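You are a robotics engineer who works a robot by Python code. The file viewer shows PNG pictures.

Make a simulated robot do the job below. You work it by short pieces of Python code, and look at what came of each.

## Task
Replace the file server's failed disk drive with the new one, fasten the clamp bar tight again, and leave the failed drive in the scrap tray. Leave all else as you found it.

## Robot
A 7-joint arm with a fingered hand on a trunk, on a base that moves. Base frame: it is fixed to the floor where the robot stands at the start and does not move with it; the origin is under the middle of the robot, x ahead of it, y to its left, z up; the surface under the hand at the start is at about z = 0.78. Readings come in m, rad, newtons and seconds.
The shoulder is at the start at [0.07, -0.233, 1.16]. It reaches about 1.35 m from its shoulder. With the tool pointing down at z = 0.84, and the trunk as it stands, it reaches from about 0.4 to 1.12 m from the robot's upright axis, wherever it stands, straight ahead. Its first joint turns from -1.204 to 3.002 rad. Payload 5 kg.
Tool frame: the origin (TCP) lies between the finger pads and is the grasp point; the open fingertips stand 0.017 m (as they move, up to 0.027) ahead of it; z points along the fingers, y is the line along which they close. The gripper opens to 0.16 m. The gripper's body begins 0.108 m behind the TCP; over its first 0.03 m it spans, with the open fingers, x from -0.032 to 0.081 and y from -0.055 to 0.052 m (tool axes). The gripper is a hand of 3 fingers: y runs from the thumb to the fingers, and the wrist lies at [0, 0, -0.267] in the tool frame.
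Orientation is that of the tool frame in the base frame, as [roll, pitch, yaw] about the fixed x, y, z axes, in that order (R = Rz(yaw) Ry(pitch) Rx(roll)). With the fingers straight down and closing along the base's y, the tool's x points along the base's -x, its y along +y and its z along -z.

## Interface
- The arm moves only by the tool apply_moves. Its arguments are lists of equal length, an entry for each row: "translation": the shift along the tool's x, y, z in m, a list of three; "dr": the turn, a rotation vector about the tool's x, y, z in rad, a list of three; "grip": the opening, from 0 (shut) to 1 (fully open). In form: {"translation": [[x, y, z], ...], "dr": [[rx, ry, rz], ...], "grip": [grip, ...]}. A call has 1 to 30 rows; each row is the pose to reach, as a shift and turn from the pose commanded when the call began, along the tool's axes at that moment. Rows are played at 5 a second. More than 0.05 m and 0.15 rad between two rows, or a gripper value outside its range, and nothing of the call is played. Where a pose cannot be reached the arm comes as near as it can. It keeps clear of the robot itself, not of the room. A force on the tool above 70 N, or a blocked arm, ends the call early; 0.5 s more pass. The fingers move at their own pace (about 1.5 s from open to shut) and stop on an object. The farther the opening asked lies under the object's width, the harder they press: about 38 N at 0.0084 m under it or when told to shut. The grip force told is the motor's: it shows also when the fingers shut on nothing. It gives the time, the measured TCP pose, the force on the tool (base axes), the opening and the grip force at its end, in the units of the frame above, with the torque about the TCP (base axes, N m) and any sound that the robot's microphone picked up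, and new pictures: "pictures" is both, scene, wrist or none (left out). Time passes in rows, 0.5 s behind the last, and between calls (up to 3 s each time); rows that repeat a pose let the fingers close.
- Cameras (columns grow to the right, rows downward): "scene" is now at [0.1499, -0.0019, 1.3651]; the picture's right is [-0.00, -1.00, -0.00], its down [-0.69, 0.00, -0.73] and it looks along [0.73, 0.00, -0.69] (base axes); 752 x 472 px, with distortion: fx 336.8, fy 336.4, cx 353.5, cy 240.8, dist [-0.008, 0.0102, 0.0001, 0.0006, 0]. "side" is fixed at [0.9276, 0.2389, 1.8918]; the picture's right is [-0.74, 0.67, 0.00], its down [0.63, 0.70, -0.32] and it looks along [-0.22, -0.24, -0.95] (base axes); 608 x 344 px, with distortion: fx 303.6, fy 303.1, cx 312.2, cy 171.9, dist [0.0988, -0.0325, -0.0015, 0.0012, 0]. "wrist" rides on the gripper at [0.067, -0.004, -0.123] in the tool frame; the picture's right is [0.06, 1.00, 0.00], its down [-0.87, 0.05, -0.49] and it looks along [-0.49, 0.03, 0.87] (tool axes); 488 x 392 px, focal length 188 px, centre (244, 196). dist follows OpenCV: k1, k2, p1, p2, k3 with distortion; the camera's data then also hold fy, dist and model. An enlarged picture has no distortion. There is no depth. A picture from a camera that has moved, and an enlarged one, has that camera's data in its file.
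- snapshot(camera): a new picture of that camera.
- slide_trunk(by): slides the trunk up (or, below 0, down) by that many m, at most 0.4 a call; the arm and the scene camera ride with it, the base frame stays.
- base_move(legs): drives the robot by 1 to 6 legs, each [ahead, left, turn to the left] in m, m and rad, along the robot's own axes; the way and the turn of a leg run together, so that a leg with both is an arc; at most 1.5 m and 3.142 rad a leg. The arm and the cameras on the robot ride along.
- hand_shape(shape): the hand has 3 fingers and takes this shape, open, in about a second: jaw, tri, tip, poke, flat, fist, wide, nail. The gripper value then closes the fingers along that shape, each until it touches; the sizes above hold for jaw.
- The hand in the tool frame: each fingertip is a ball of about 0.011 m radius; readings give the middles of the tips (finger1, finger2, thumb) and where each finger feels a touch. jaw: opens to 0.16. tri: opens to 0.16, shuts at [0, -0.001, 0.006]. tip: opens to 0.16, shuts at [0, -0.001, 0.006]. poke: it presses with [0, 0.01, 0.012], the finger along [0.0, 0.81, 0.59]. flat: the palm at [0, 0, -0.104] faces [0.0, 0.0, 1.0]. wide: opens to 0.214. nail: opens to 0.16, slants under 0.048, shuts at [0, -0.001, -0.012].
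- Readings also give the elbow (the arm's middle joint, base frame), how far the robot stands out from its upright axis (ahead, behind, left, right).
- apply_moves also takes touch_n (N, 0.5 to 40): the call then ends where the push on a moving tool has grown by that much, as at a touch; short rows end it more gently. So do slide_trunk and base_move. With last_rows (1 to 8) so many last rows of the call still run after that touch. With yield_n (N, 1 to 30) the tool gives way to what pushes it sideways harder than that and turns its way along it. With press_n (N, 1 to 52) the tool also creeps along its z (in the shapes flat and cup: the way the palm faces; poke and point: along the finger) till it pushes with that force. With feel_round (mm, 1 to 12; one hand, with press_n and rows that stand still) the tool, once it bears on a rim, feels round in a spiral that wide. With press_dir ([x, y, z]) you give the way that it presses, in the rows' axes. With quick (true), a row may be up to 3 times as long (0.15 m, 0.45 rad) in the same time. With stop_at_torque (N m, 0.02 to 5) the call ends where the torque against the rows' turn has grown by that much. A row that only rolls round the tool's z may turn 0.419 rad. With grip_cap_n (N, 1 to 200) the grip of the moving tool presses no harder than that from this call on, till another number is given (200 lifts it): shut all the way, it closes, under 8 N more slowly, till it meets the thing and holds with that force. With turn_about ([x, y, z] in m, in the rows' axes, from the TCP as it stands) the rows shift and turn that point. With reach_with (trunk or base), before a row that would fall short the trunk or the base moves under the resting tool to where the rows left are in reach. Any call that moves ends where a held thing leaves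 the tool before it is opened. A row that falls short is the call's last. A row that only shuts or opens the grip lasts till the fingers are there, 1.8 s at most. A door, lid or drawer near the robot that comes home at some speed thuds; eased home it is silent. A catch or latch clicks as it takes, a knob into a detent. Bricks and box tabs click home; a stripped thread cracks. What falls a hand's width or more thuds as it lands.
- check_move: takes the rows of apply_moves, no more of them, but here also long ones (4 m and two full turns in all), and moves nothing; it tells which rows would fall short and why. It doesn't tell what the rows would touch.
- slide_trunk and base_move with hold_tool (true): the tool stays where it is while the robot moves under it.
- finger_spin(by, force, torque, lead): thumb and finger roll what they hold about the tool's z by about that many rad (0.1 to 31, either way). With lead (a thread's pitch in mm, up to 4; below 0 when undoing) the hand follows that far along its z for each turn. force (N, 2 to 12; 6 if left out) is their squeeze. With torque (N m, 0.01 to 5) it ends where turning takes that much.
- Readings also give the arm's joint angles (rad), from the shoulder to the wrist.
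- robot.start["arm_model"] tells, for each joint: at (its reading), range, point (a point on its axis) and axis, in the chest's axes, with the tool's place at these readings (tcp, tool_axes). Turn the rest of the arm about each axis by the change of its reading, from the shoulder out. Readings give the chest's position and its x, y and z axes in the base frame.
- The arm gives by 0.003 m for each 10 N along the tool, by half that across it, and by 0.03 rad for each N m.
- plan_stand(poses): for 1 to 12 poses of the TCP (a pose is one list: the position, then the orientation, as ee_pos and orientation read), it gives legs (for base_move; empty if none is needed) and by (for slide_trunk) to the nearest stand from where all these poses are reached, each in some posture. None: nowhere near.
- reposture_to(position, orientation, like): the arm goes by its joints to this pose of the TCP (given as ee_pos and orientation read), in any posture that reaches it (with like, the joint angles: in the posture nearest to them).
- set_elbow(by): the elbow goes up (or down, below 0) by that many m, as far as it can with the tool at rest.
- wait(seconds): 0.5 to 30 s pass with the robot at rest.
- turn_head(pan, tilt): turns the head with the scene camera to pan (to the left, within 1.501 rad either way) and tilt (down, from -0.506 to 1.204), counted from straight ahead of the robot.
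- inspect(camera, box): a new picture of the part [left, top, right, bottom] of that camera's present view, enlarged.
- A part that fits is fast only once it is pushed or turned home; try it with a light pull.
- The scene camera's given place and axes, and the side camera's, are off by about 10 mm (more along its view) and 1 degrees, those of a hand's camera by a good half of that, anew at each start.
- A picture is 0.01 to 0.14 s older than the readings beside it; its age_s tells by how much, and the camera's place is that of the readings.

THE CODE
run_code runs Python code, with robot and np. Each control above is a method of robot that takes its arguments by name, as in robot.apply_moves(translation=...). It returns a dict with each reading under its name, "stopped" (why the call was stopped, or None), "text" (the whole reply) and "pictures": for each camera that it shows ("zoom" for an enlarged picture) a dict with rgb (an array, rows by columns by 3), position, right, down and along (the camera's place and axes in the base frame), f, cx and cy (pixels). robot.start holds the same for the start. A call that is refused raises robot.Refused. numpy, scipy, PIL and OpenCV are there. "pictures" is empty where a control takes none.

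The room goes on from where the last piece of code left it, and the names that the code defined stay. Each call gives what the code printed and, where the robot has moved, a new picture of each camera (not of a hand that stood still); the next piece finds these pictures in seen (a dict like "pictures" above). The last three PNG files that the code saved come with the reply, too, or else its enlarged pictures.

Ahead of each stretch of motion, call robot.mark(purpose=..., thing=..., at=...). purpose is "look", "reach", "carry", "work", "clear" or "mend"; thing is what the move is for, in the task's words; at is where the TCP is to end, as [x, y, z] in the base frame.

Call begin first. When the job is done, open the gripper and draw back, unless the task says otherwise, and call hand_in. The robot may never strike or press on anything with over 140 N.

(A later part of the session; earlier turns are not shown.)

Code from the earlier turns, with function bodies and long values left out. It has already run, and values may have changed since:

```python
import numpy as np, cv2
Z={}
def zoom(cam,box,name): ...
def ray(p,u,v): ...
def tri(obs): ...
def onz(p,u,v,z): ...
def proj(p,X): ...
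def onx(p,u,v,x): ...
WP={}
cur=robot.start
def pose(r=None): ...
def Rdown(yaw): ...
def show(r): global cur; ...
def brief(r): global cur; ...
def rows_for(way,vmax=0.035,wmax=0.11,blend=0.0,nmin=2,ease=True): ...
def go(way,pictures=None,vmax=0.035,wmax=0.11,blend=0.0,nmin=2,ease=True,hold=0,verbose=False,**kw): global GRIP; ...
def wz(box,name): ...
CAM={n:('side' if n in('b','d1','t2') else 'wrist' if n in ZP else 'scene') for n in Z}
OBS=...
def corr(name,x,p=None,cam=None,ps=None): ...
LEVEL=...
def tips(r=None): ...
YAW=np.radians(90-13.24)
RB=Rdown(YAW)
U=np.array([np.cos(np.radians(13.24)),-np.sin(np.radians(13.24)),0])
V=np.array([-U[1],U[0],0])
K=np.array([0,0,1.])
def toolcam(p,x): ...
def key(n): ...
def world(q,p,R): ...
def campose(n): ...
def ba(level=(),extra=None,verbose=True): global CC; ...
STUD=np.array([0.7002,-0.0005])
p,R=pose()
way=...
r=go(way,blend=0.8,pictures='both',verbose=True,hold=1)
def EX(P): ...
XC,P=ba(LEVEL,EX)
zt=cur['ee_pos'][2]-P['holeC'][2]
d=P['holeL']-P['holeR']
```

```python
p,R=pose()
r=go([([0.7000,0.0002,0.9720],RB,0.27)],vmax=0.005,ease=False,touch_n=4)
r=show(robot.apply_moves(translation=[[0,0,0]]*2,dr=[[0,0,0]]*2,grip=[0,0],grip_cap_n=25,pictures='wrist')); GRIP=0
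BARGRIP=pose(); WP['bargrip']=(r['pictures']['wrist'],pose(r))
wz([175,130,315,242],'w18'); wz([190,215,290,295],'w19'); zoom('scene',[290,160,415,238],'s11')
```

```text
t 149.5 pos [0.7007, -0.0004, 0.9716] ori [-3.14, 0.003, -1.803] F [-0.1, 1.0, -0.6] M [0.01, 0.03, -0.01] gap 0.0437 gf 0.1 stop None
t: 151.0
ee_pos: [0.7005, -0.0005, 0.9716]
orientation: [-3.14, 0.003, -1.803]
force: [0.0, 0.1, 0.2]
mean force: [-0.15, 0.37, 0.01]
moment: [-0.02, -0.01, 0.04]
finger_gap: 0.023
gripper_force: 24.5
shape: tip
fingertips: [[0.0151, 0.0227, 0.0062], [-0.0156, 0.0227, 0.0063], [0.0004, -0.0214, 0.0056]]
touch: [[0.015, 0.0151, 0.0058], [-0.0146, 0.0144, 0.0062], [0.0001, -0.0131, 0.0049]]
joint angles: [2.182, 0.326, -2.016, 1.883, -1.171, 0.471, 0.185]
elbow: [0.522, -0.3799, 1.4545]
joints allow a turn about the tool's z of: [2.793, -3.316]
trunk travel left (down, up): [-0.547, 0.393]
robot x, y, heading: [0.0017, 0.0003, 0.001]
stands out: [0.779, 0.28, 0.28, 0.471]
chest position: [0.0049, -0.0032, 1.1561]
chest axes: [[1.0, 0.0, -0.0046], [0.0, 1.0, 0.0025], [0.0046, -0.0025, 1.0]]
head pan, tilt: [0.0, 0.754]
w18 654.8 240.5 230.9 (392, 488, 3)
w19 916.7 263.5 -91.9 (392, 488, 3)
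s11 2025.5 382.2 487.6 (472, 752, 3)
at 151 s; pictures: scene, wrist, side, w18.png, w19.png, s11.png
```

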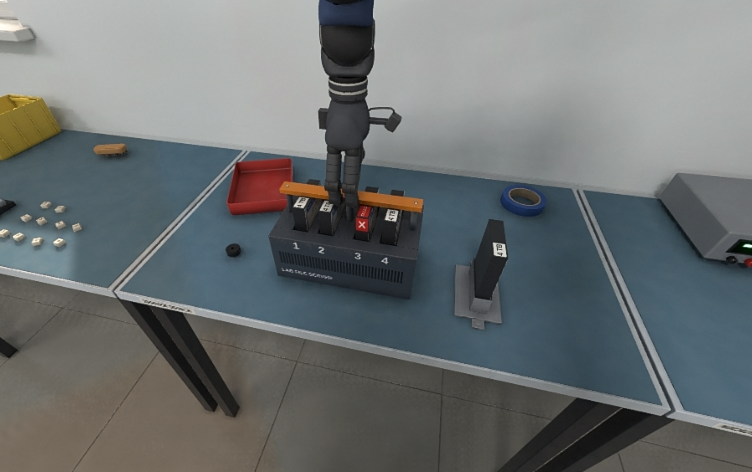

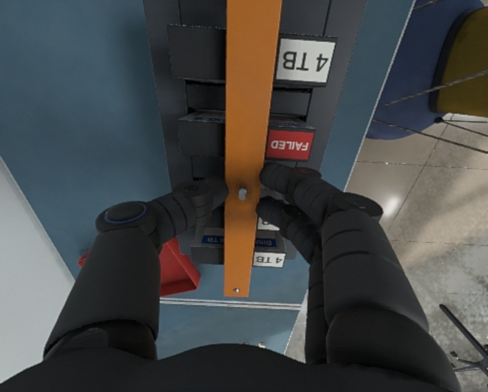

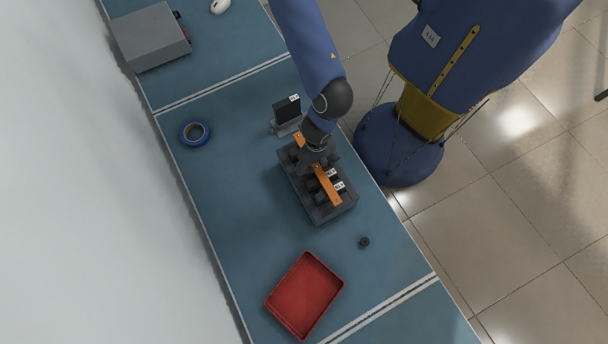

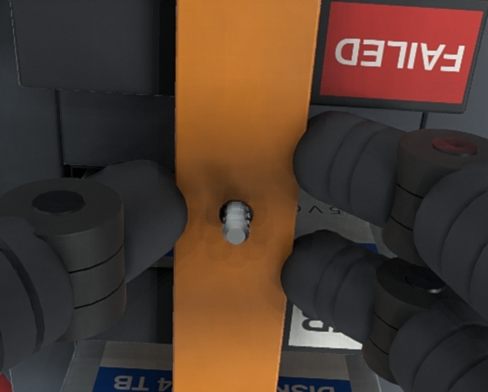

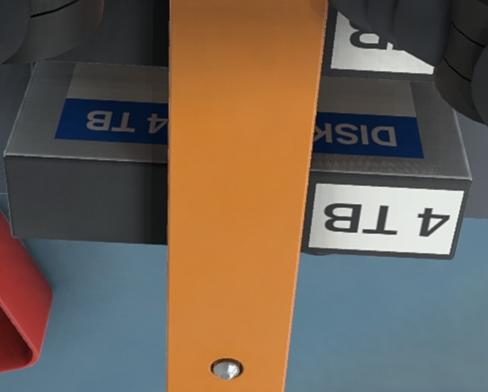

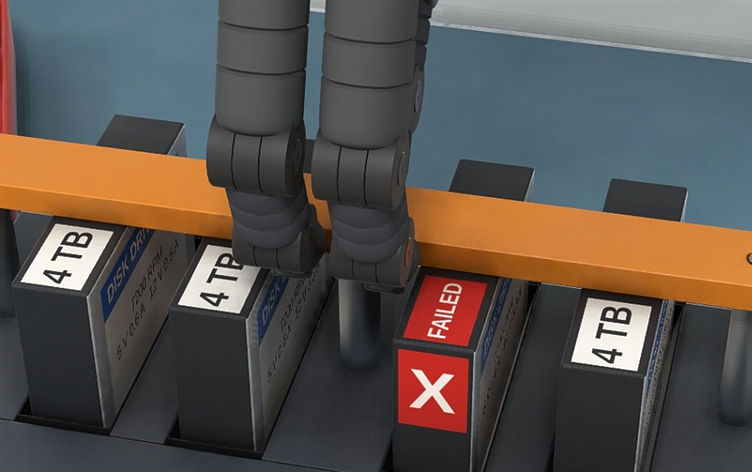

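```python
BT=np.array([STUD[0],STUD[1],0])+0.195*U-0.04*V; print(BT)
robot.mark(purpose='carry',thing='clamp bar',at=[BT[0],BT[1],0.798])
p,R=pose()
r=go([(p+[0,0,0.034],R,0)],vmax=0.005,ease=False,touch_n=12,pictures='wrist',verbose=True)
BARUP=pose(); WP['barup']=(r['pictures']['wrist'],pose(r))
wz([175,130,315,242],'w20'); wz([190,235,290,315],'w21'); zoom('scene',[270,150,440,256],'s12')
```

```text
[ 0.8809 -0.0841  0.    ]
t: 152.8
ee_pos: [0.7008, -0.0005, 1.0066]
orientation: [-3.14, 0.003, -1.803]
force: [0.3, 0.2, -0.4]
moment: [0.01, 0.0, 0.0]
finger_gap: 0.0228
gripper_force: 25.0
shape: tip
fingertips: [[0.0151, 0.0227, 0.0062], [-0.0156, 0.0227, 0.0063], [0.0004, -0.0214, 0.0056]]
touch: [[0.0153, 0.0151, 0.0051], [-0.0149, 0.0159, 0.0058], [0.0003, -0.0135, 0.0044]]
joint angles: [2.227, 0.326, -2.009, 1.869, -1.187, 0.522, 0.169]
elbow: [0.5099, -0.3823, 1.4752]
joints allow a turn about the tool's z of: [2.793, -3.316]
trunk travel left (down, up): [-0.547, 0.393]
robot x, y, heading: [0.0017, 0.0003, 0.001]
stands out: [0.779, 0.28, 0.28, 0.471]
chest position: [0.0051, -0.0017, 1.1571]
chest axes: [[1.0, 0.0, -0.0045], [0.0, 1.0, 0.0025], [0.0045, -0.0025, 1.0]]
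head pan, tilt: [0.0, 0.754]
w20 654.8 240.5 230.9 (392, 488, 3)
w21 916.7 263.5 -189.5 (392, 488, 3)
s12 1488.5 369.4 403.1 (472, 752, 3)
at 153 s; pictures: scene, wrist, side, w20.png, w21.png, s12.png
```

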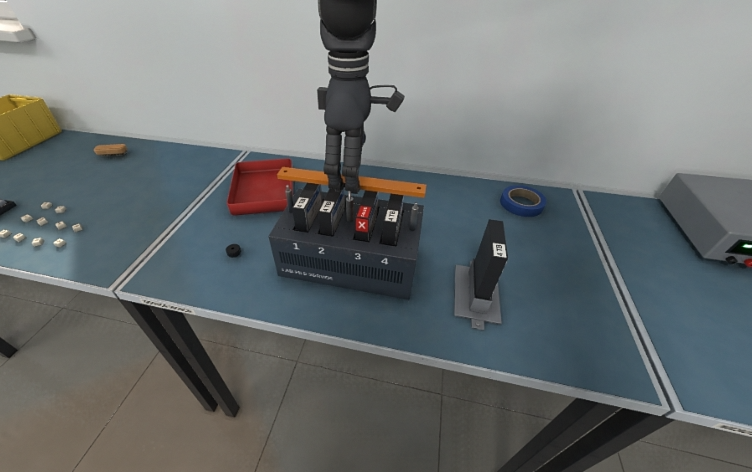

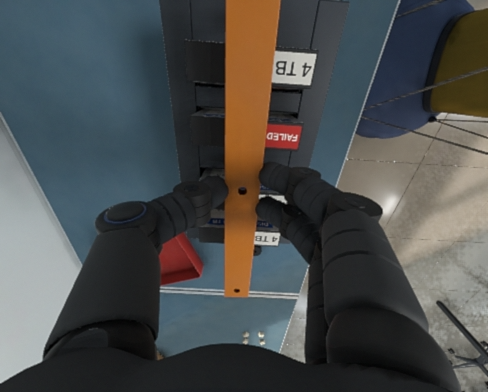

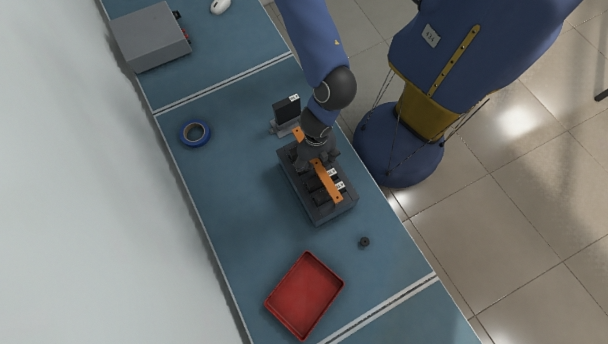

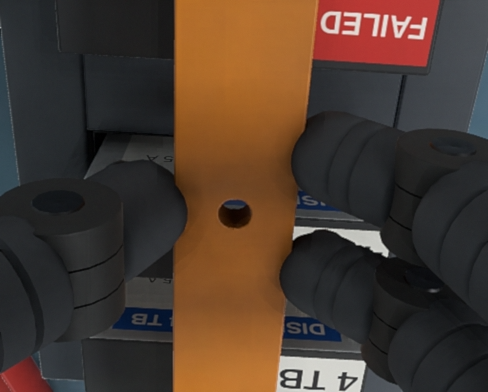

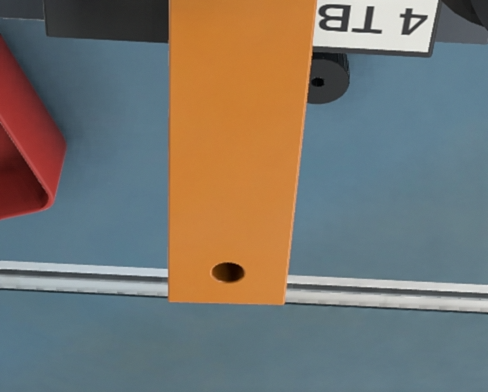

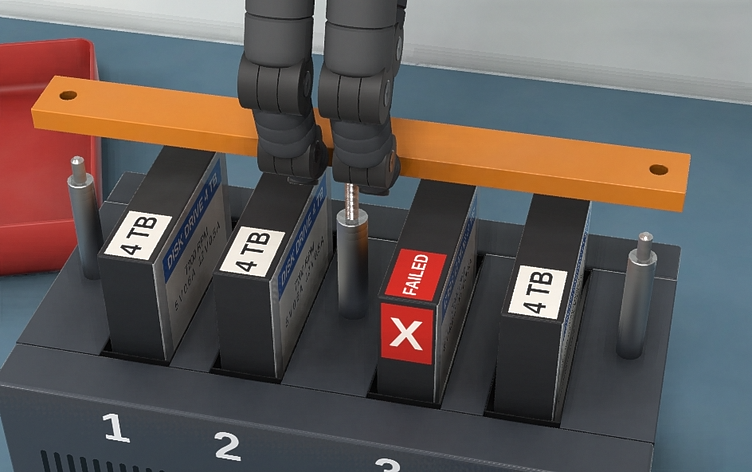

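```python
print('tape',onz(corr('x',XC,p=seen['scene'],cam='scene'),522,198,0.80))
p,R=pose()
way=[([0.79,-0.04,1.02],R,0),([BT[0]-0.003,BT[1],0.99],R,0),([BT[0],BT[1],0.808],R,0)]
rows=rows_for(way,blend=1.0); c=robot.check_move(**rows); print(c['text'])
r=go(way,blend=1.0)
p,R2=pose()
r=go([([p[0],p[1],0.788],R2,0)],vmax=0.003,ease=False,touch_n=2.5,pictures='wrist',verbose=True)
wz([175,130,315,242],'w22'); wz([190,235,290,315],'w23'); zoom('side',[200,130,301,230],'d2')
```

```text
tape [ 0.9182 -0.4694  0.8   ]
every row is in reach
fingertips at the last pose, as now bent (base frame): [[0.855, -0.094, 0.802], [0.862, -0.065, 0.802], [0.903, -0.09, 0.803]]
t 156.5 pos [0.8798, -0.0868, 0.8077] ori [-3.139, -0.001, -1.802] F [0.2, 0.0, 0.0] M [0.0, 0.01, 0.02] gap 0.0228 gf 24.6 stop None
t: 158.0
ee_pos: [0.8803, -0.085, 0.7986]
orientation: [-3.139, -0.001, -1.802]
force: [-0.2, -0.9, -1.4]
moment: [0.01, 0.04, -0.01]
finger_gap: 0.0233
gripper_force: 24.3
shape: tip
fingertips: [[0.0153, 0.0219, 0.0059], [-0.0156, 0.0227, 0.0063], [0.0004, -0.0214, 0.0056]]
touch: [[0.0152, 0.0151, 0.0062], [-0.0154, 0.0143, 0.0058], [0.0002, -0.0128, 0.0055]]
joint angles: [1.915, 0.3, -2.178, 1.461, -1.105, 0.37, -0.19]
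elbow: [0.5906, -0.3676, 1.3211]
joints allow a turn about the tool's z of: [3.316, -2.967]
trunk travel left (down, up): [-0.548, 0.392]
robot x, y, heading: [0.0017, 0.0003, 0.001]
stands out: [0.958, 0.28, 0.28, 0.472]
chest position: [0.0058, -0.003, 1.1572]
chest axes: [[1.0, 0.0, -0.0055], [0.0, 1.0, 0.0027], [0.0055, -0.0027, 1.0]]
head pan, tilt: [0.0, 0.754]
stopped in row 5: the force on the tool changed by as much as was asked; the commanded pose now lies on the row's line, as far along as the tool got
w22 654.8 240.5 230.9 (392, 488, 3)
w23 916.7 263.5 -189.5 (392, 488, 3)
d2 1050.1 515.0 144.7 (346, 608, 3)
at 158 s; pictures: scene, wrist, side, w22.png, w23.png, d2.png
```

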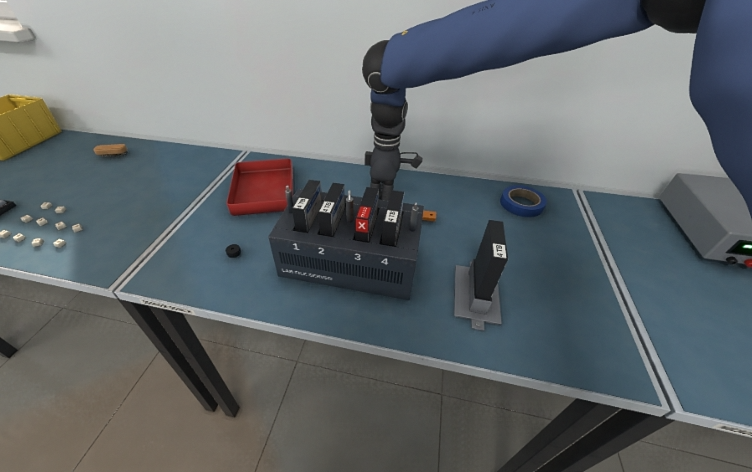

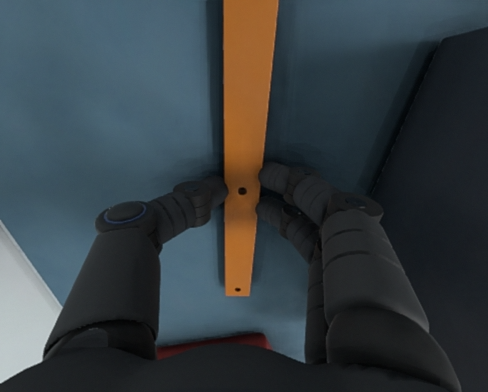

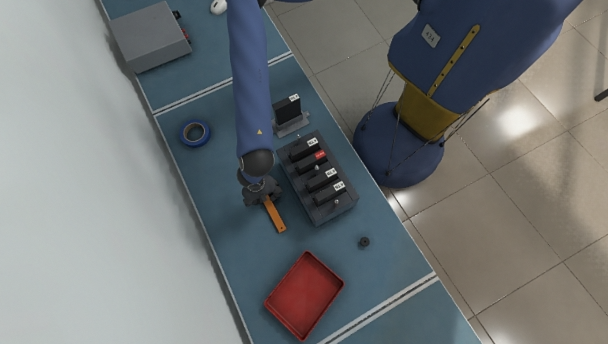

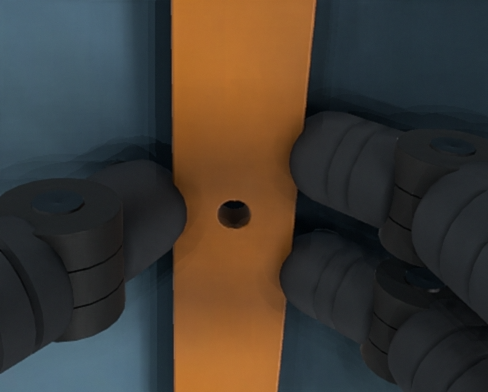

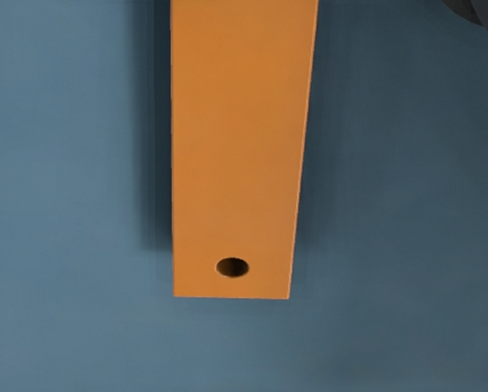

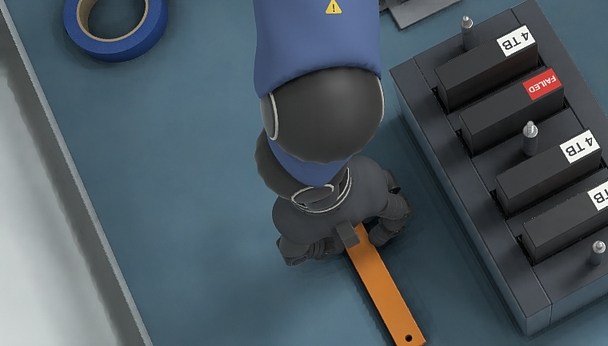

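```python
BARSET=pose()
robot.mark(purpose='clear',thing='clamp bar',at=[0.880,-0.085,0.86])
r=brief(robot.apply_moves(translation=[[0,0,0]]*3,dr=[[0,0,0]]*3,grip=[0.17,0.21,0.28],pictures='wrist')); GRIP=0.28
wz([175,130,315,242],'w24'); wz([190,235,290,315],'w25')
FD=np.mean([P[k] for k in('failFL','failFR','failBL','failBR')],0); print(FD)
robot.mark(purpose='reach',thing='failed disk drive',at=[FD[0],FD[1],0.948])
p,R=pose()
way=[(p+[0,0,0.06],R,0.28),([0.872,-0.083,1.0],RB,0.5),([0.80,-0.06,1.04],RB,0.8),([FD[0],FD[1],1.03],RB,1.0)]
r=go(way,blend=1.0,hold=1)
r=show(robot.hand_shape(shape='jaw')); GRIP=1.0
wz([160,70,330,206],'w26'); wz([160,0,330,136],'w27')
```

```text
t 159.9 pos [0.8807, -0.0847, 0.7993] ori [-3.139, -0.001, -1.802] F [0.1, 0.2, 0.8] M [0.01, -0.01, -0.05] gap 0.0477 gf 7.0 stop None
w24 654.8 240.5 230.9 (392, 488, 3)
w25 916.7 263.5 -189.5 (392, 488, 3)
[ 0.6915 -0.0351  0.9577]
t 160.7 pos [0.8805, -0.0844, 0.7991] ori [-3.141, -0.001, -1.802] F [-0.1, 1.1, 1.6] M [0.02, 0.04, -0.04] gap 0.0452 gf 0.1 stop stopped in row 2: the held thing left the tool; the commanded pose is now the measured one
t: 161.6
ee_pos: [0.881, -0.0861, 0.7973]
orientation: [3.141, -0.002, -1.801]
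force: [-0.5, 0.7, 0.4]
moment: [0.04, -0.01, -0.01]
finger_gap: 0.1595
gripper_force: 0.0
shape: jaw
fingertips: [[0.0147, 0.0888, 0.0079], [-0.0149, 0.0899, 0.0067], [0.0004, -0.0898, 0.0056]]
joint angles: [1.913, 0.3, -2.178, 1.459, -1.107, 0.37, -0.192]
elbow: [0.5902, -0.3707, 1.3227]
trunk travel left (down, up): [-0.548, 0.392]
robot x, y, heading: [0.0017, 0.0003, 0.001]
stands out: [0.986, 0.28, 0.28, 0.472]
chest position: [0.0061, -0.003, 1.1571]
chest axes: [[1.0, 0.0001, -0.0057], [0.0, 1.0, 0.0026], [0.0057, -0.0026, 1.0]]
head pan, tilt: [0.0, 0.754]
w26 539.2 241.1 362.5 (392, 488, 3)
w27 539.2 241.1 562.6 (392, 488, 3)
at 162 s; pictures: scene, wrist, side, w25.png, w26.png, w27.png
```

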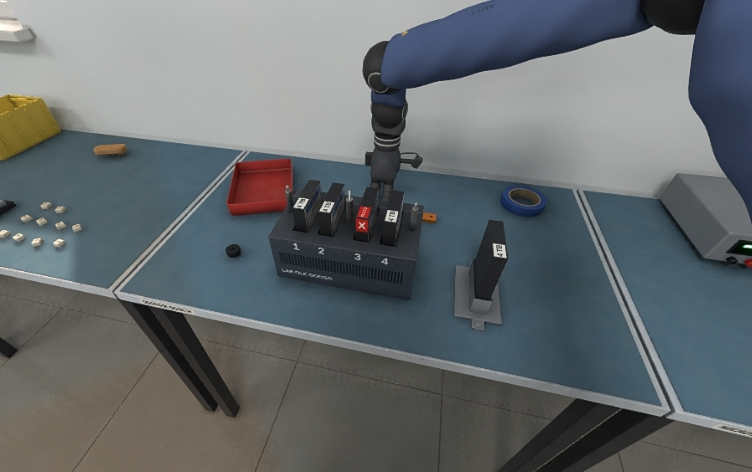

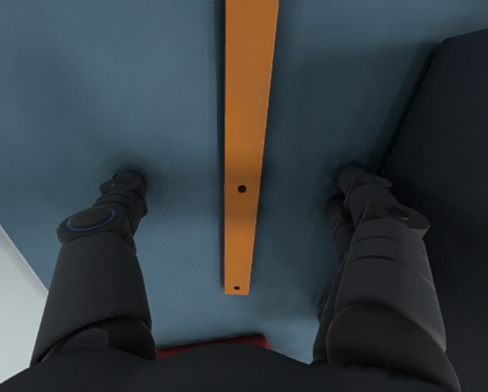

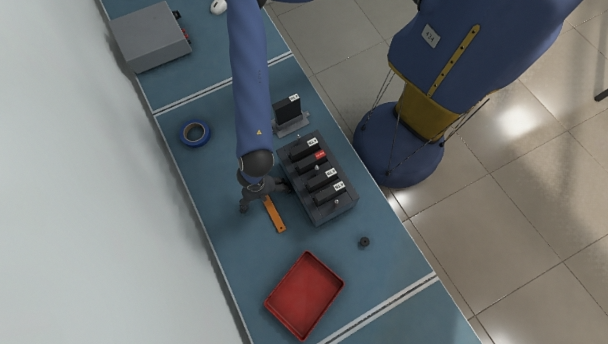

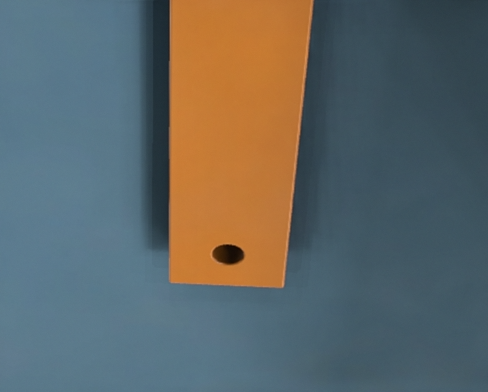

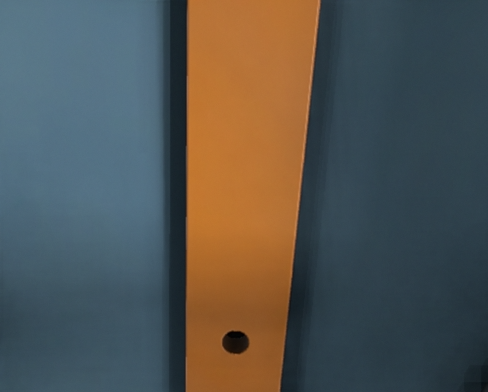

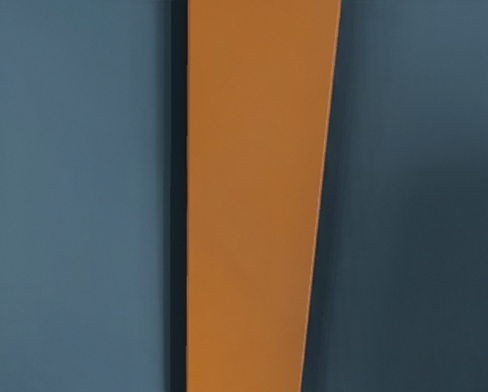

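```python
BARLAY=(onz(toolcam(Z['w26'],XC),235.5,342,cur['ee_pos'][2]-0.790),pose())
print('bar centre on table',BARLAY[1][0]+BARLAY[1][1]@BARLAY[0])
robot.mark(purpose='reach',thing='failed disk drive',at=[FD[0],FD[1],0.952])
p,R=pose()
way=[(p+[0,0,0.05]+0.008*U,R,1.0),(np.array([0.885,-0.086,1.0]),RB,0.85),([0.80,-0.06,1.035],RB,0.8),([FD[0],FD[1],1.025],RB,0.8),([FD[0],FD[1],1.0],RB,0.8)]
r=go(way,blend=0.8,hold=1,pictures='wrist',verbose=True)
if not r['stopped']:
    wz([150,110,340,262],'w28'); wz([150,0,340,152],'w29'); zoom('scene',[290,160,440,254],'s13')
```

```text
bar centre on table [ 0.8805 -0.0864  0.79  ]
t: 165.1
ee_pos: [0.6896, -0.0347, 1.0007]
orientation: [-3.137, -0.002, -1.8]
force: [-0.5, -0.9, -0.4]
moment: [-0.02, -0.02, 0.0]
finger_gap: 0.127
gripper_force: 0.0
shape: jaw
fingertips: [[0.0148, 0.074, 0.0064], [-0.0148, 0.0741, 0.0061], [0.0003, -0.0765, 0.005]]
joint angles: [2.204, 0.394, -1.981, 1.923, -1.234, 0.487, 0.152]
elbow: [0.5047, -0.4165, 1.4608]
joints allow a turn about the tool's z of: [2.793, -3.316]
trunk travel left (down, up): [-0.548, 0.392]
robot x, y, heading: [0.0017, 0.0003, 0.001]
stands out: [0.786, 0.28, 0.28, 0.509]
chest position: [0.0055, -0.0028, 1.1567]
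chest axes: [[1.0, -0.0001, -0.0044], [0.0001, 1.0, 0.0027], [0.0044, -0.0027, 1.0]]
head pan, tilt: [0.0, 0.754]
w28 482.5 241.4 221.7 (392, 488, 3)
w29 482.5 241.4 503.4 (392, 488, 3)
s13 1685.0 318.4 405.2 (472, 752, 3)
at 165 s; pictures: scene, wrist, side, w28.png, w29.png, s13.png
```

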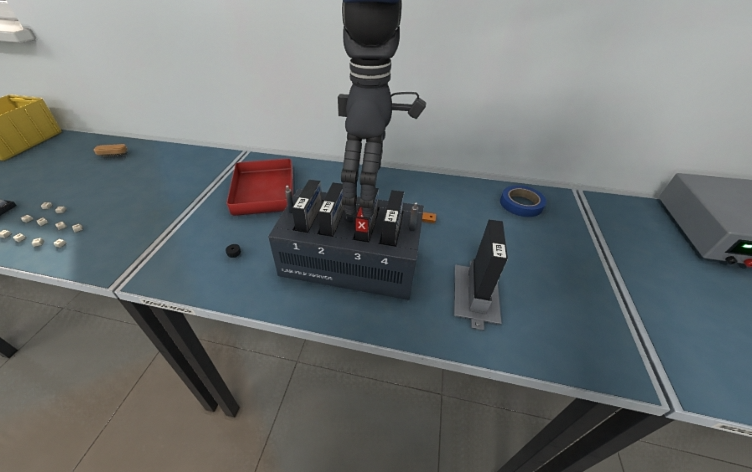

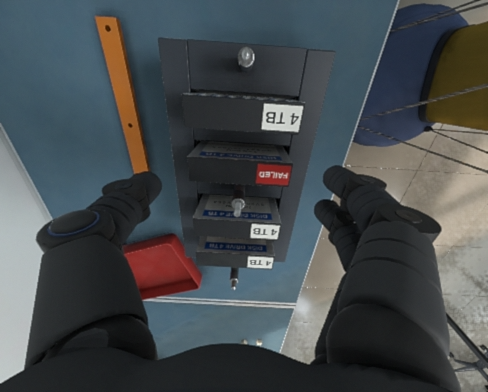

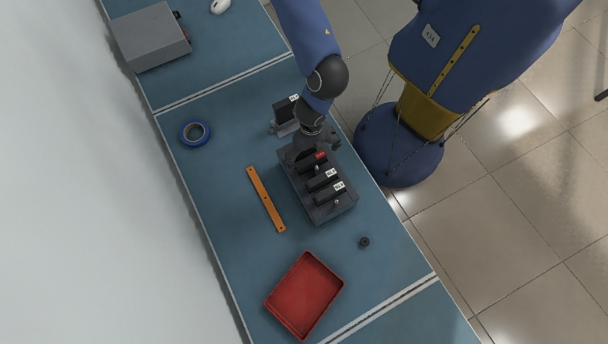

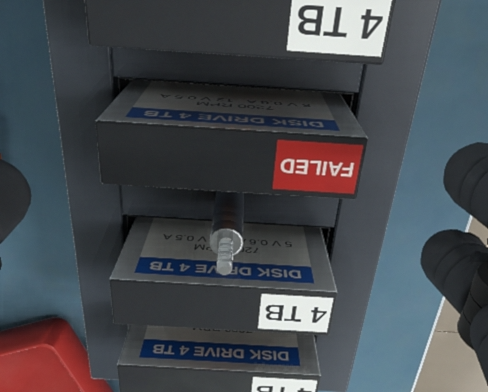

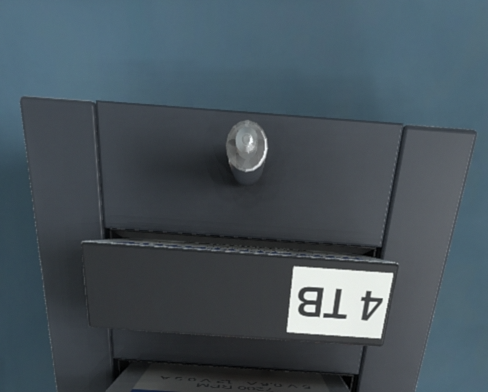

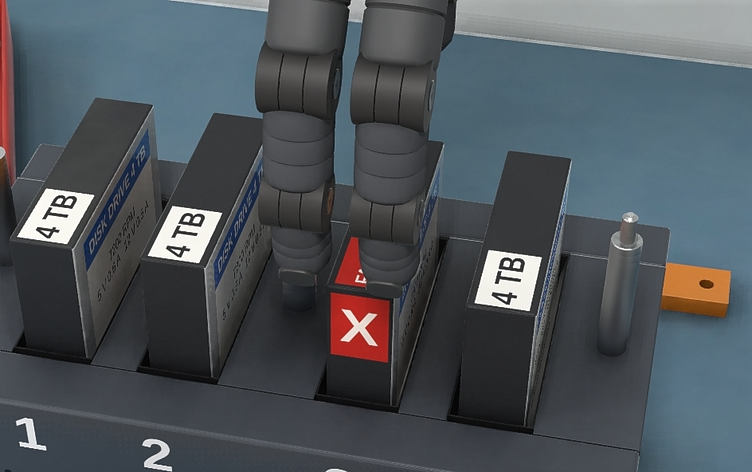

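```python
def top_in_tool(n,pts,zt):
    C=toolcam(Z[n],XC); Q=np.array([onz(C,u,v,zt) for u,v in pts]); BRr,FRr,FLl,BLl=Q
    c=Q.mean(0); L=((FRr-BRr)+(FLl-BLl))/2; W=((FRr-FLl)+(BRr-BLl))/2
    print('centre',c,'len',np.linalg.norm(L),'wid',np.linalg.norm(W),'skew(rad, about tool z)',-np.arctan2(L[0],L[1])); return c,-np.arctan2(L[0],L[1])
c,sk=top_in_tool('w28',[(96,122),(368,136),(360,198),(102,183)],cur['ee_pos'][2]-0.9577)
p,R=pose(); print(p+R@c,FD)
```

```text
centre [ 0.0002 -0.0018  0.043 ] len 0.1014289727854533 wid 0.025202059898927865 skew(rad, about tool z) -0.005809973430922519
[ 0.6915 -0.0354  0.9577] [ 0.6915 -0.0351  0.9577]
at 165 s; pictures: none, as the robot has not moved
```

```python
r=go([([0.6912,-0.0352,0.9455],RB,0.74)],vmax=0.012,hold=1)
if not r['stopped']:
    wz([140,120,350,288],'w30')
    c,sk=top_in_tool('w30',[(0,0),(1,0),(1,1),(0,1)],0) if False else (None,None)
    r=show(robot.apply_moves(translation=[[0,0,0]]*3,dr=[[0,0,0]]*3,grip=[0.5]*3,grip_cap_n=200,pictures='wrist')); GRIP=0.5
    FGRIP=pose(); wz([140,120,350,288],'w31'); zoom('scene',[300,180,425,258],'s14')
```

```text
t 166.8 pos [0.6913, -0.034, 0.9461] ori [-3.137, -0.002, -1.8] F [-0.2, 1.1, 0.2] M [-0.01, -0.02, 0.02] gap 0.1181 gf 0.0 stop None
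w30 436.5 241.7 177.4 (392, 488, 3)
t: 168.5
ee_pos: [0.693, -0.0366, 0.9453]
orientation: [-3.139, 0.0, -1.8]
force: [3.0, 0.3, -0.1]
mean force: [0.93, -0.03, 0.09]
moment: [0.04, 0.0, 0.04]
finger_gap: 0.0876
gripper_force: 34.6
shape: jaw
fingertips: [[0.0149, 0.052, 0.0064], [-0.0153, 0.0521, 0.0056], [-0.0012, -0.0584, 0.0052]]
touch: [[0.0134, 0.0502, 0.0033], [-0.013, 0.0503, 0.0043], [0.0002, -0.0495, 0.0052]]
joint angles: [2.143, 0.391, -2.014, 1.939, -1.189, 0.41, 0.171]
elbow: [0.5253, -0.4122, 1.4336]
joints allow a turn about the tool's z of: [2.793, -3.316]
trunk travel left (down, up): [-0.548, 0.392]
robot x, y, heading: [0.0017, 0.0003, 0.001]
stands out: [0.787, 0.28, 0.28, 0.508]
chest position: [0.006, -0.0029, 1.1566]
chest axes: [[1.0, 0.0, -0.0048], [0.0, 1.0, 0.0027], [0.0048, -0.0027, 1.0]]
head pan, tilt: [0.0, 0.754]
w31 436.5 241.7 177.4 (392, 488, 3)
s14 2025.5 321.6 367.1 (472, 752, 3)
at 169 s; pictures: scene, wrist, side, w30.png, w31.png, s14.png
```

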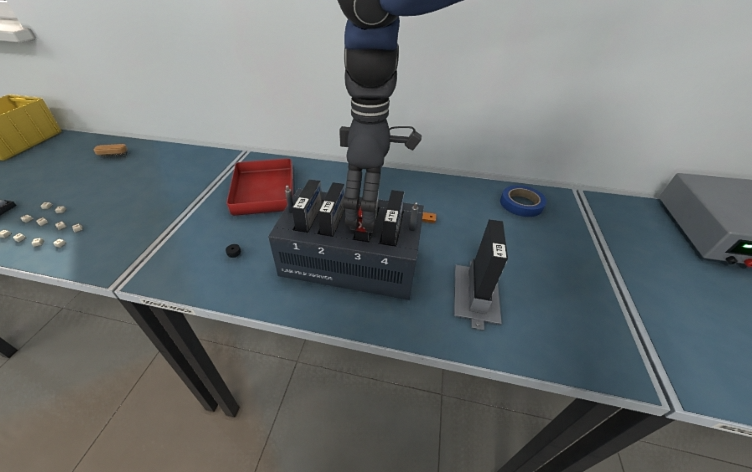

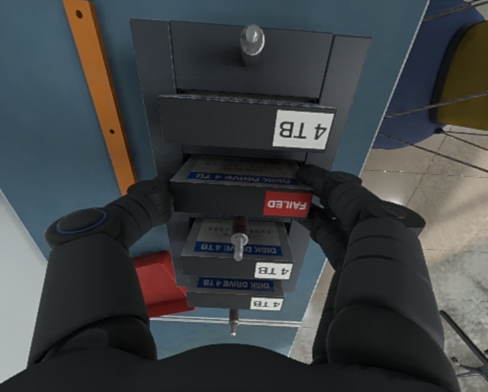

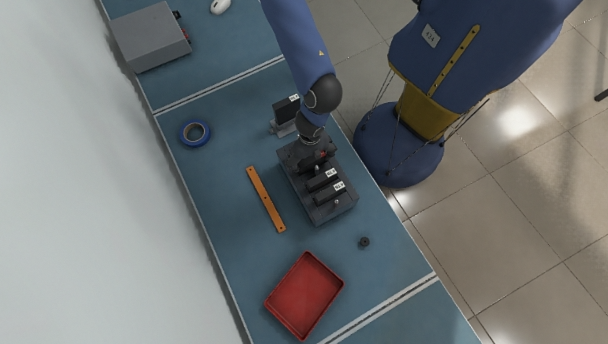

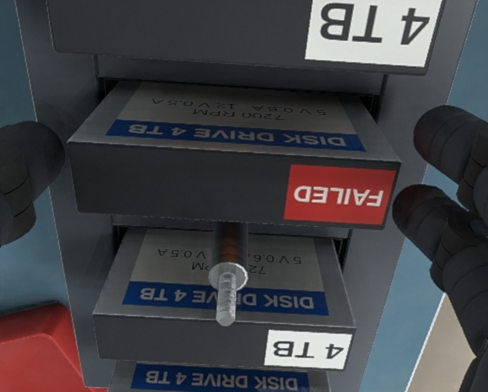

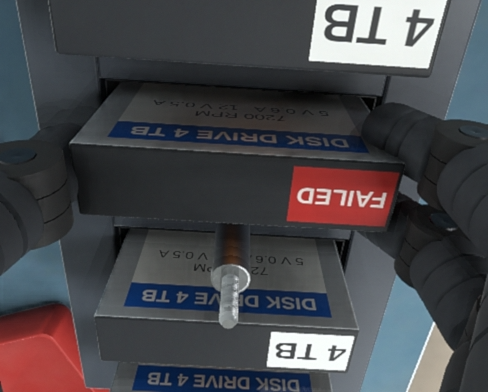

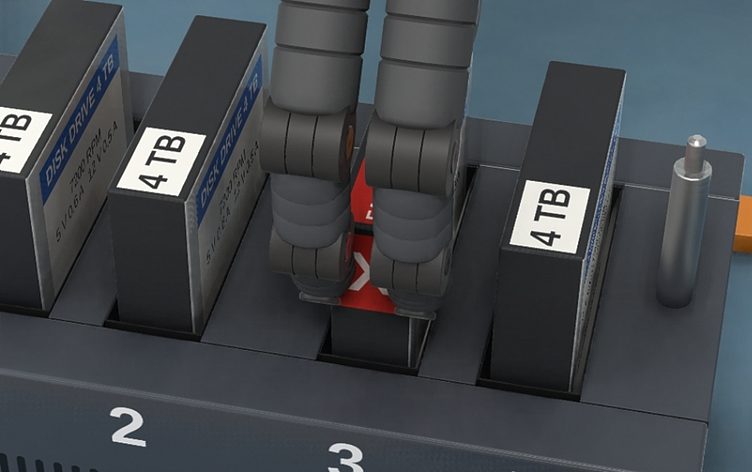

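```python
c,sk=top_in_tool('w31',[(69,143),(404,163),(387,231),(78,213)],cur['ee_pos'][2]-0.9577)
FREF=(c,sk,pose()); p,R=pose(); print(p+R@c)
wz([270,150,360,222],'w32'); wz([120,150,210,222],'w33')
```

```text
centre [ 0.0006  0.0003 -0.0124] len 0.10045988452023195 wid 0.0250880118209791 skew(rad, about tool z) 0.002218055237705935
[ 0.6925 -0.0371  0.9577]
w32 1018.6 -141.0 250.2 (392, 488, 3)
w33 1018.6 672.4 250.2 (392, 488, 3)
at 169 s; pictures: w32.png, w33.png
```

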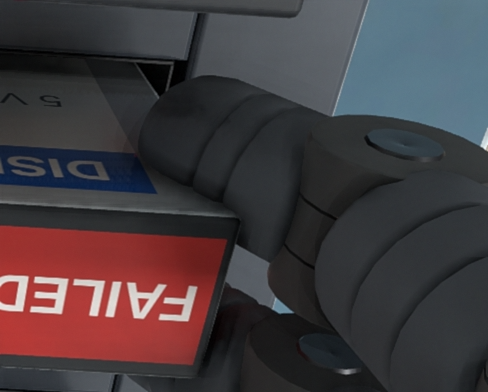

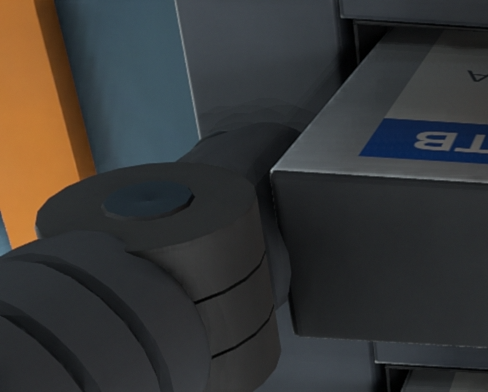

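```python
robot.mark(purpose='work',thing='failed disk drive',at=[0.692,-0.036,1.06])
p,R=pose()
r=go([(p+[0,0,0.024],R,0.5)],vmax=0.003,ease=False,touch_n=38,pictures='wrist',verbose=True)
wz([140,120,350,288],'w34'); zoom('scene',[300,180,425,258],'s15')
```

```text
t: 170.8
ee_pos: [0.6918, -0.0341, 0.9678]
orientation: [3.138, 0.001, -1.802]
force: [-0.2, 0.6, -6.2]
moment: [0.0, 0.0, 0.0]
finger_gap: 0.0875
gripper_force: 33.2
shape: jaw
fingertips: [[0.0149, 0.052, 0.0064], [-0.0153, 0.0521, 0.0056], [-0.0004, -0.0588, 0.0056]]
touch: [[0.0131, 0.0511, 0.0037], [-0.0132, 0.0513, 0.0036], [0.0002, -0.0497, 0.0047]]
joint angles: [2.168, 0.394, -1.997, 1.932, -1.211, 0.445, 0.159]
elbow: [0.5186, -0.419, 1.4455]
joints allow a turn about the tool's z of: [2.793, -3.316]
trunk travel left (down, up): [-0.548, 0.392]
robot x, y, heading: [0.0017, 0.0003, 0.001]
stands out: [0.787, 0.28, 0.28, 0.51]
chest position: [0.006, -0.0029, 1.1565]
chest axes: [[1.0, 0.0, -0.0048], [0.0, 1.0, 0.0027], [0.0048, -0.0027, 1.0]]
head pan, tilt: [0.0, 0.754]
heard: pop
w34 436.5 241.7 177.4 (392, 488, 3)
s15 2025.5 321.6 367.1 (472, 752, 3)
at 171 s; pictures: scene, wrist, side, w34.png, s15.png
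```

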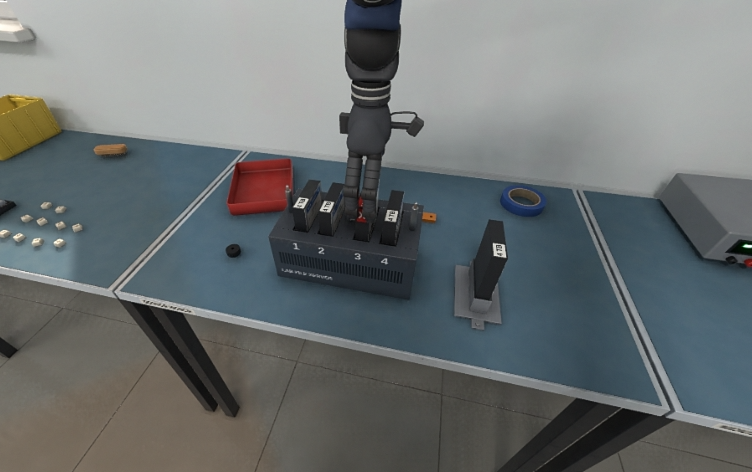

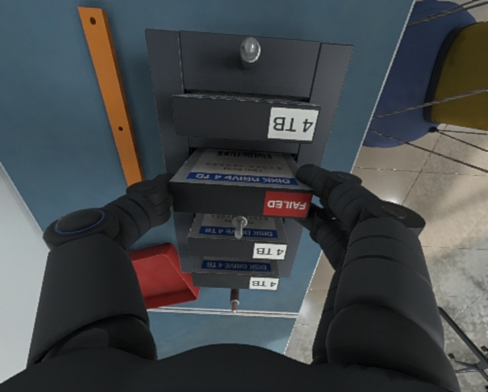

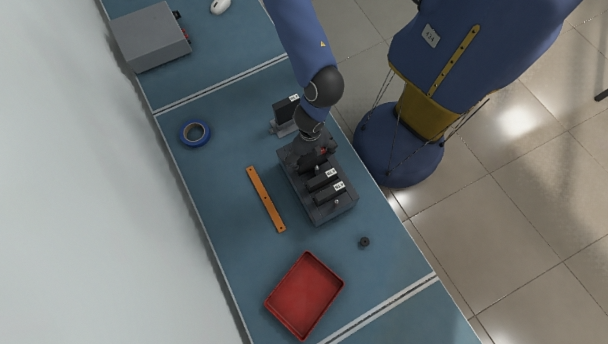

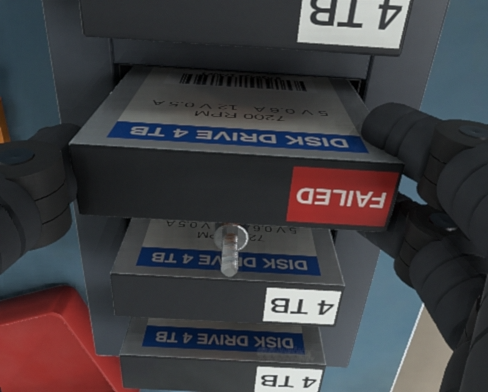

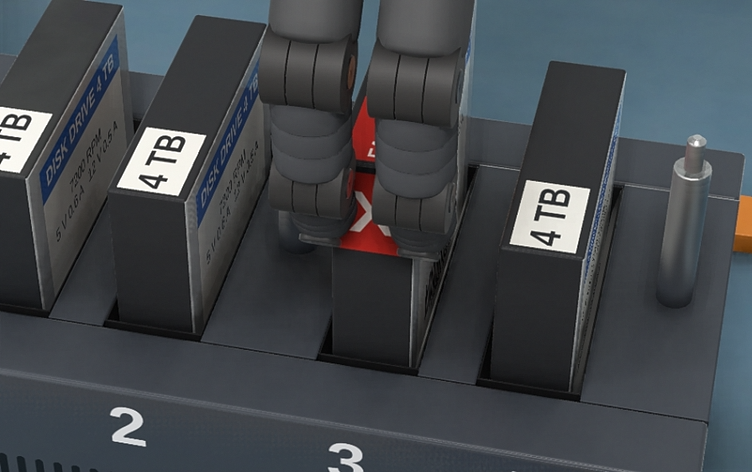

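```python
p,R=pose()
r=go([(p+[0,0,0.105],R,0.5)],vmax=0.016,pictures='wrist',verbose=True)
FUP=pose()
wz([140,100,350,268],'w35'); zoom('scene',[290,120,440,260],'s16'); zoom('side',[270,110,371,210],'d3')
```

```text
t: 173.5
ee_pos: [0.6923, -0.036, 1.074]
orientation: [3.138, 0.001, -1.802]
force: [-1.6, 0.1, -6.0]
moment: [-0.02, 0.01, -0.04]
finger_gap: 0.0875
gripper_force: 34.2
shape: jaw
fingertips: [[0.0149, 0.052, 0.0064], [-0.0153, 0.0521, 0.0056], [-0.0004, -0.0588, 0.0056]]
touch: [[0.0135, 0.0506, 0.0035], [-0.0122, 0.0512, 0.0039], [0.0, -0.0506, 0.0045]]
joint angles: [2.33, 0.374, -2.018, 1.874, -1.227, 0.621, 0.108]
elbow: [0.4681, -0.4065, 1.5154]
joints allow a turn about the tool's z of: [2.793, -3.316]
trunk travel left (down, up): [-0.548, 0.392]
robot x, y, heading: [0.0017, 0.0003, 0.001]
stands out: [0.787, 0.28, 0.28, 0.499]
chest position: [0.0049, -0.0035, 1.1584]
chest axes: [[1.0, 0.0, -0.0047], [0.0, 1.0, 0.0027], [0.0047, -0.0027, 1.0]]
head pan, tilt: [0.0, 0.754]
w35 436.5 241.7 223.9 (392, 488, 3)
s16 1132.1 337.4 407.0 (472, 752, 3)
d3 1051.8 275.5 213.5 (346, 608, 3)
at 174 s; pictures: scene, wrist, side, w35.png, s16.png, d3.png
```

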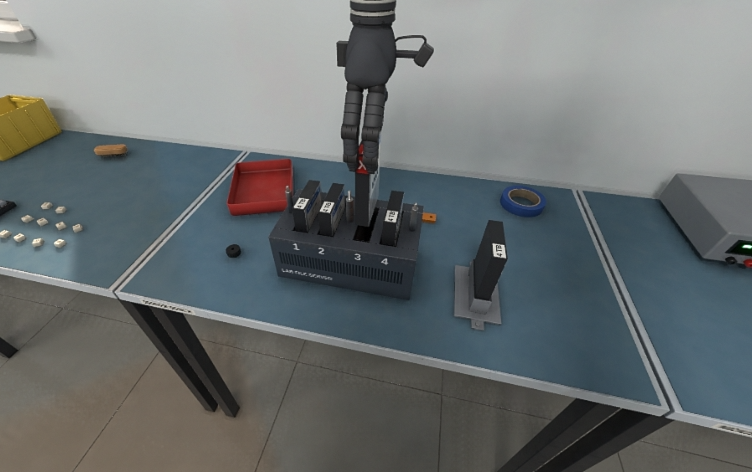

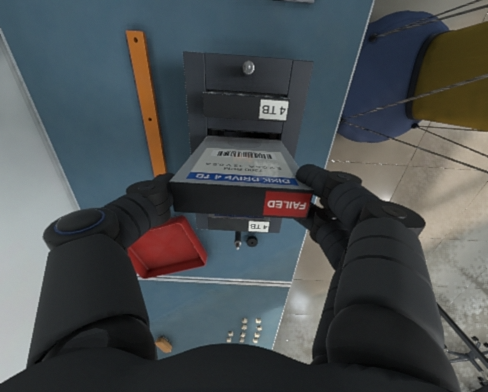

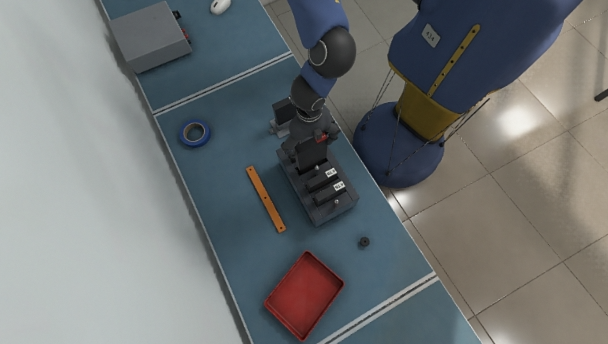

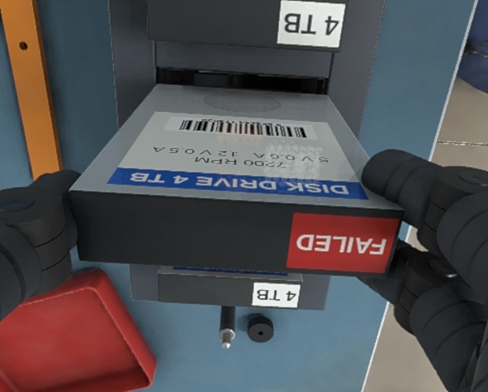

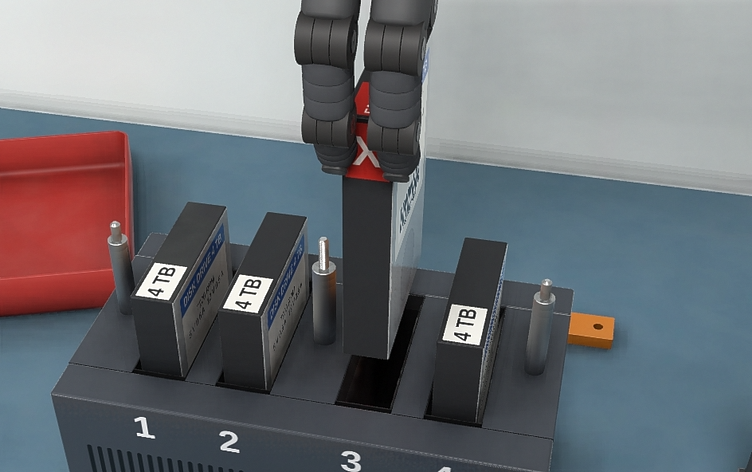

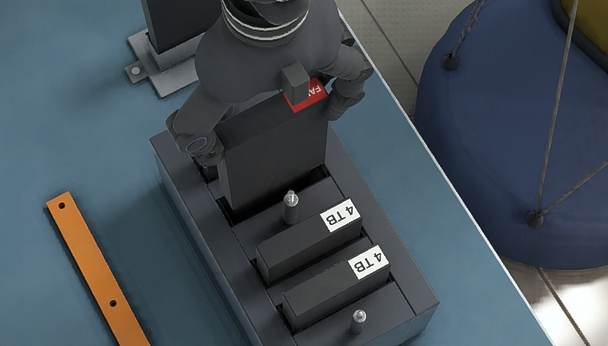

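```python
def onxt(n,u,v,x):
    o,d=ray(toolcam(Z[n],XC),u,v); return o+d*(x-o[0])/d[0]
def ony(n,u,v,y):
    o,d=ray(toolcam(Z[n],XC),u,v); return o+d*(y-o[1])/d[1]
C=toolcam(Z['w35'],XC)
a1=onz(C,153,87,0.1346); a2=onz(C,328,97,0.1346); print(a1,a2,np.linalg.norm(a1-a2))
print(top_in_tool('w35',[(69,191),(404,210),(387,277),(78,260)],-0.0124))
TR=np.array([0.975,0.254])
robot.mark(purpose='carry',thing='failed disk drive',at=[TR[0],TR[1],0.918])
p,R=pose(); RT=Rdown(np.radians(90+8))
way=[(p+0.10*U+0.05*K,RB,0.5),([0.90,0.11,1.11],Rdown(YAW+0.2),0.5),([TR[0],TR[1],1.03],RT,0.5),([TR[0],TR[1],0.935],RT,0.5)]
rows=rows_for(way,blend=1.0,vmax=0.03); c=robot.check_move(**rows); print(len(rows['grip']),c['text'])
if 'every row' in c['text']:
    r=go(way,blend=1.0,vmax=0.03,hold=1,pictures='wrist',verbose=True)
    zoom('scene',[200,110,360,230],'s17')
```

```text
[ 0.0114 -0.0523  0.1346] [0.0121 0.0516 0.1346] 0.10390985509527617
centre [ 0.0004  0.0003 -0.0124] len 0.10050228212825967 wid 0.024756210459481166 skew(rad, about tool z) -0.0013787868238057369
(array([ 0.0004,  0.0003, -0.0124]), np.float64(-0.0013787868238057369))
22 would fall short: row 17, 18, 19, 20, 21, 22 (row 17: joint 2, 3 at its end (1 is at the shoulder); short by 0.021 m and 0.017 rad; the last pose is in reach with the trunk moved by 0.1 m; with reach_with the robot looks for a place from which the rows are in reach)
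fingertips at the last pose, as now bent (base frame): [[0.926, 0.233, 0.93], [0.922, 0.263, 0.93], [1.034, 0.263, 0.931]]
at 174 s; pictures: scene, wrist, side
```

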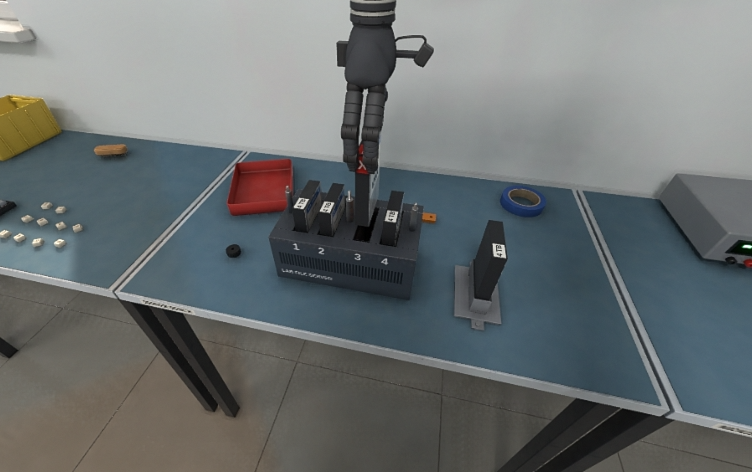

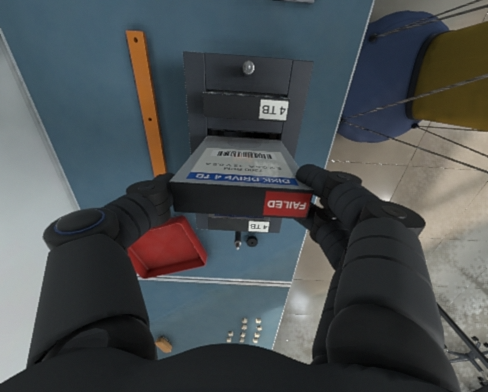

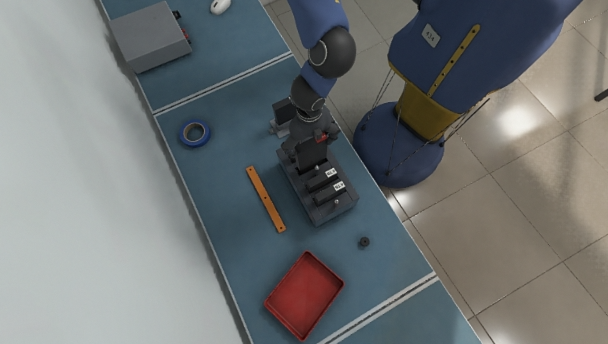

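```python
p,R=pose()
for T_ in ([0.96,0.25],[0.955,0.24],[0.95,0.235],[0.95,0.225]):
  for yw in (8,):
    RT=Rdown(np.radians(90+yw))
    way=[(p+0.10*U+0.05*K,RB,0.5),([0.89,0.11,1.11],Rdown(YAW+0.2),0.5),([T_[0],T_[1],1.03],RT,0.5),([T_[0],T_[1],0.905],RT,0.5)]
    rows=rows_for(way,blend=1.0,vmax=0.03); c=robot.check_move(**rows); print(T_,yw,len(rows['grip']),c['text'].split('\n')[0])
```

```text
[0.96, 0.25] 8 23 would fall short: row 18, 19, 20 (row 18: joint 2, 3 at its end (1 is at the shoulder); short by 0.025 m and 0.017 rad; another posture of the arm reaches the last pose; with reach_with the robot looks for a place from which the rows are in reach)
[0.955, 0.24] 8 22 every row is in reach
[0.95, 0.235] 8 22 every row is in reach
[0.95, 0.225] 8 22 every row is in reach
at 174 s; pictures: scene, wrist, side
```

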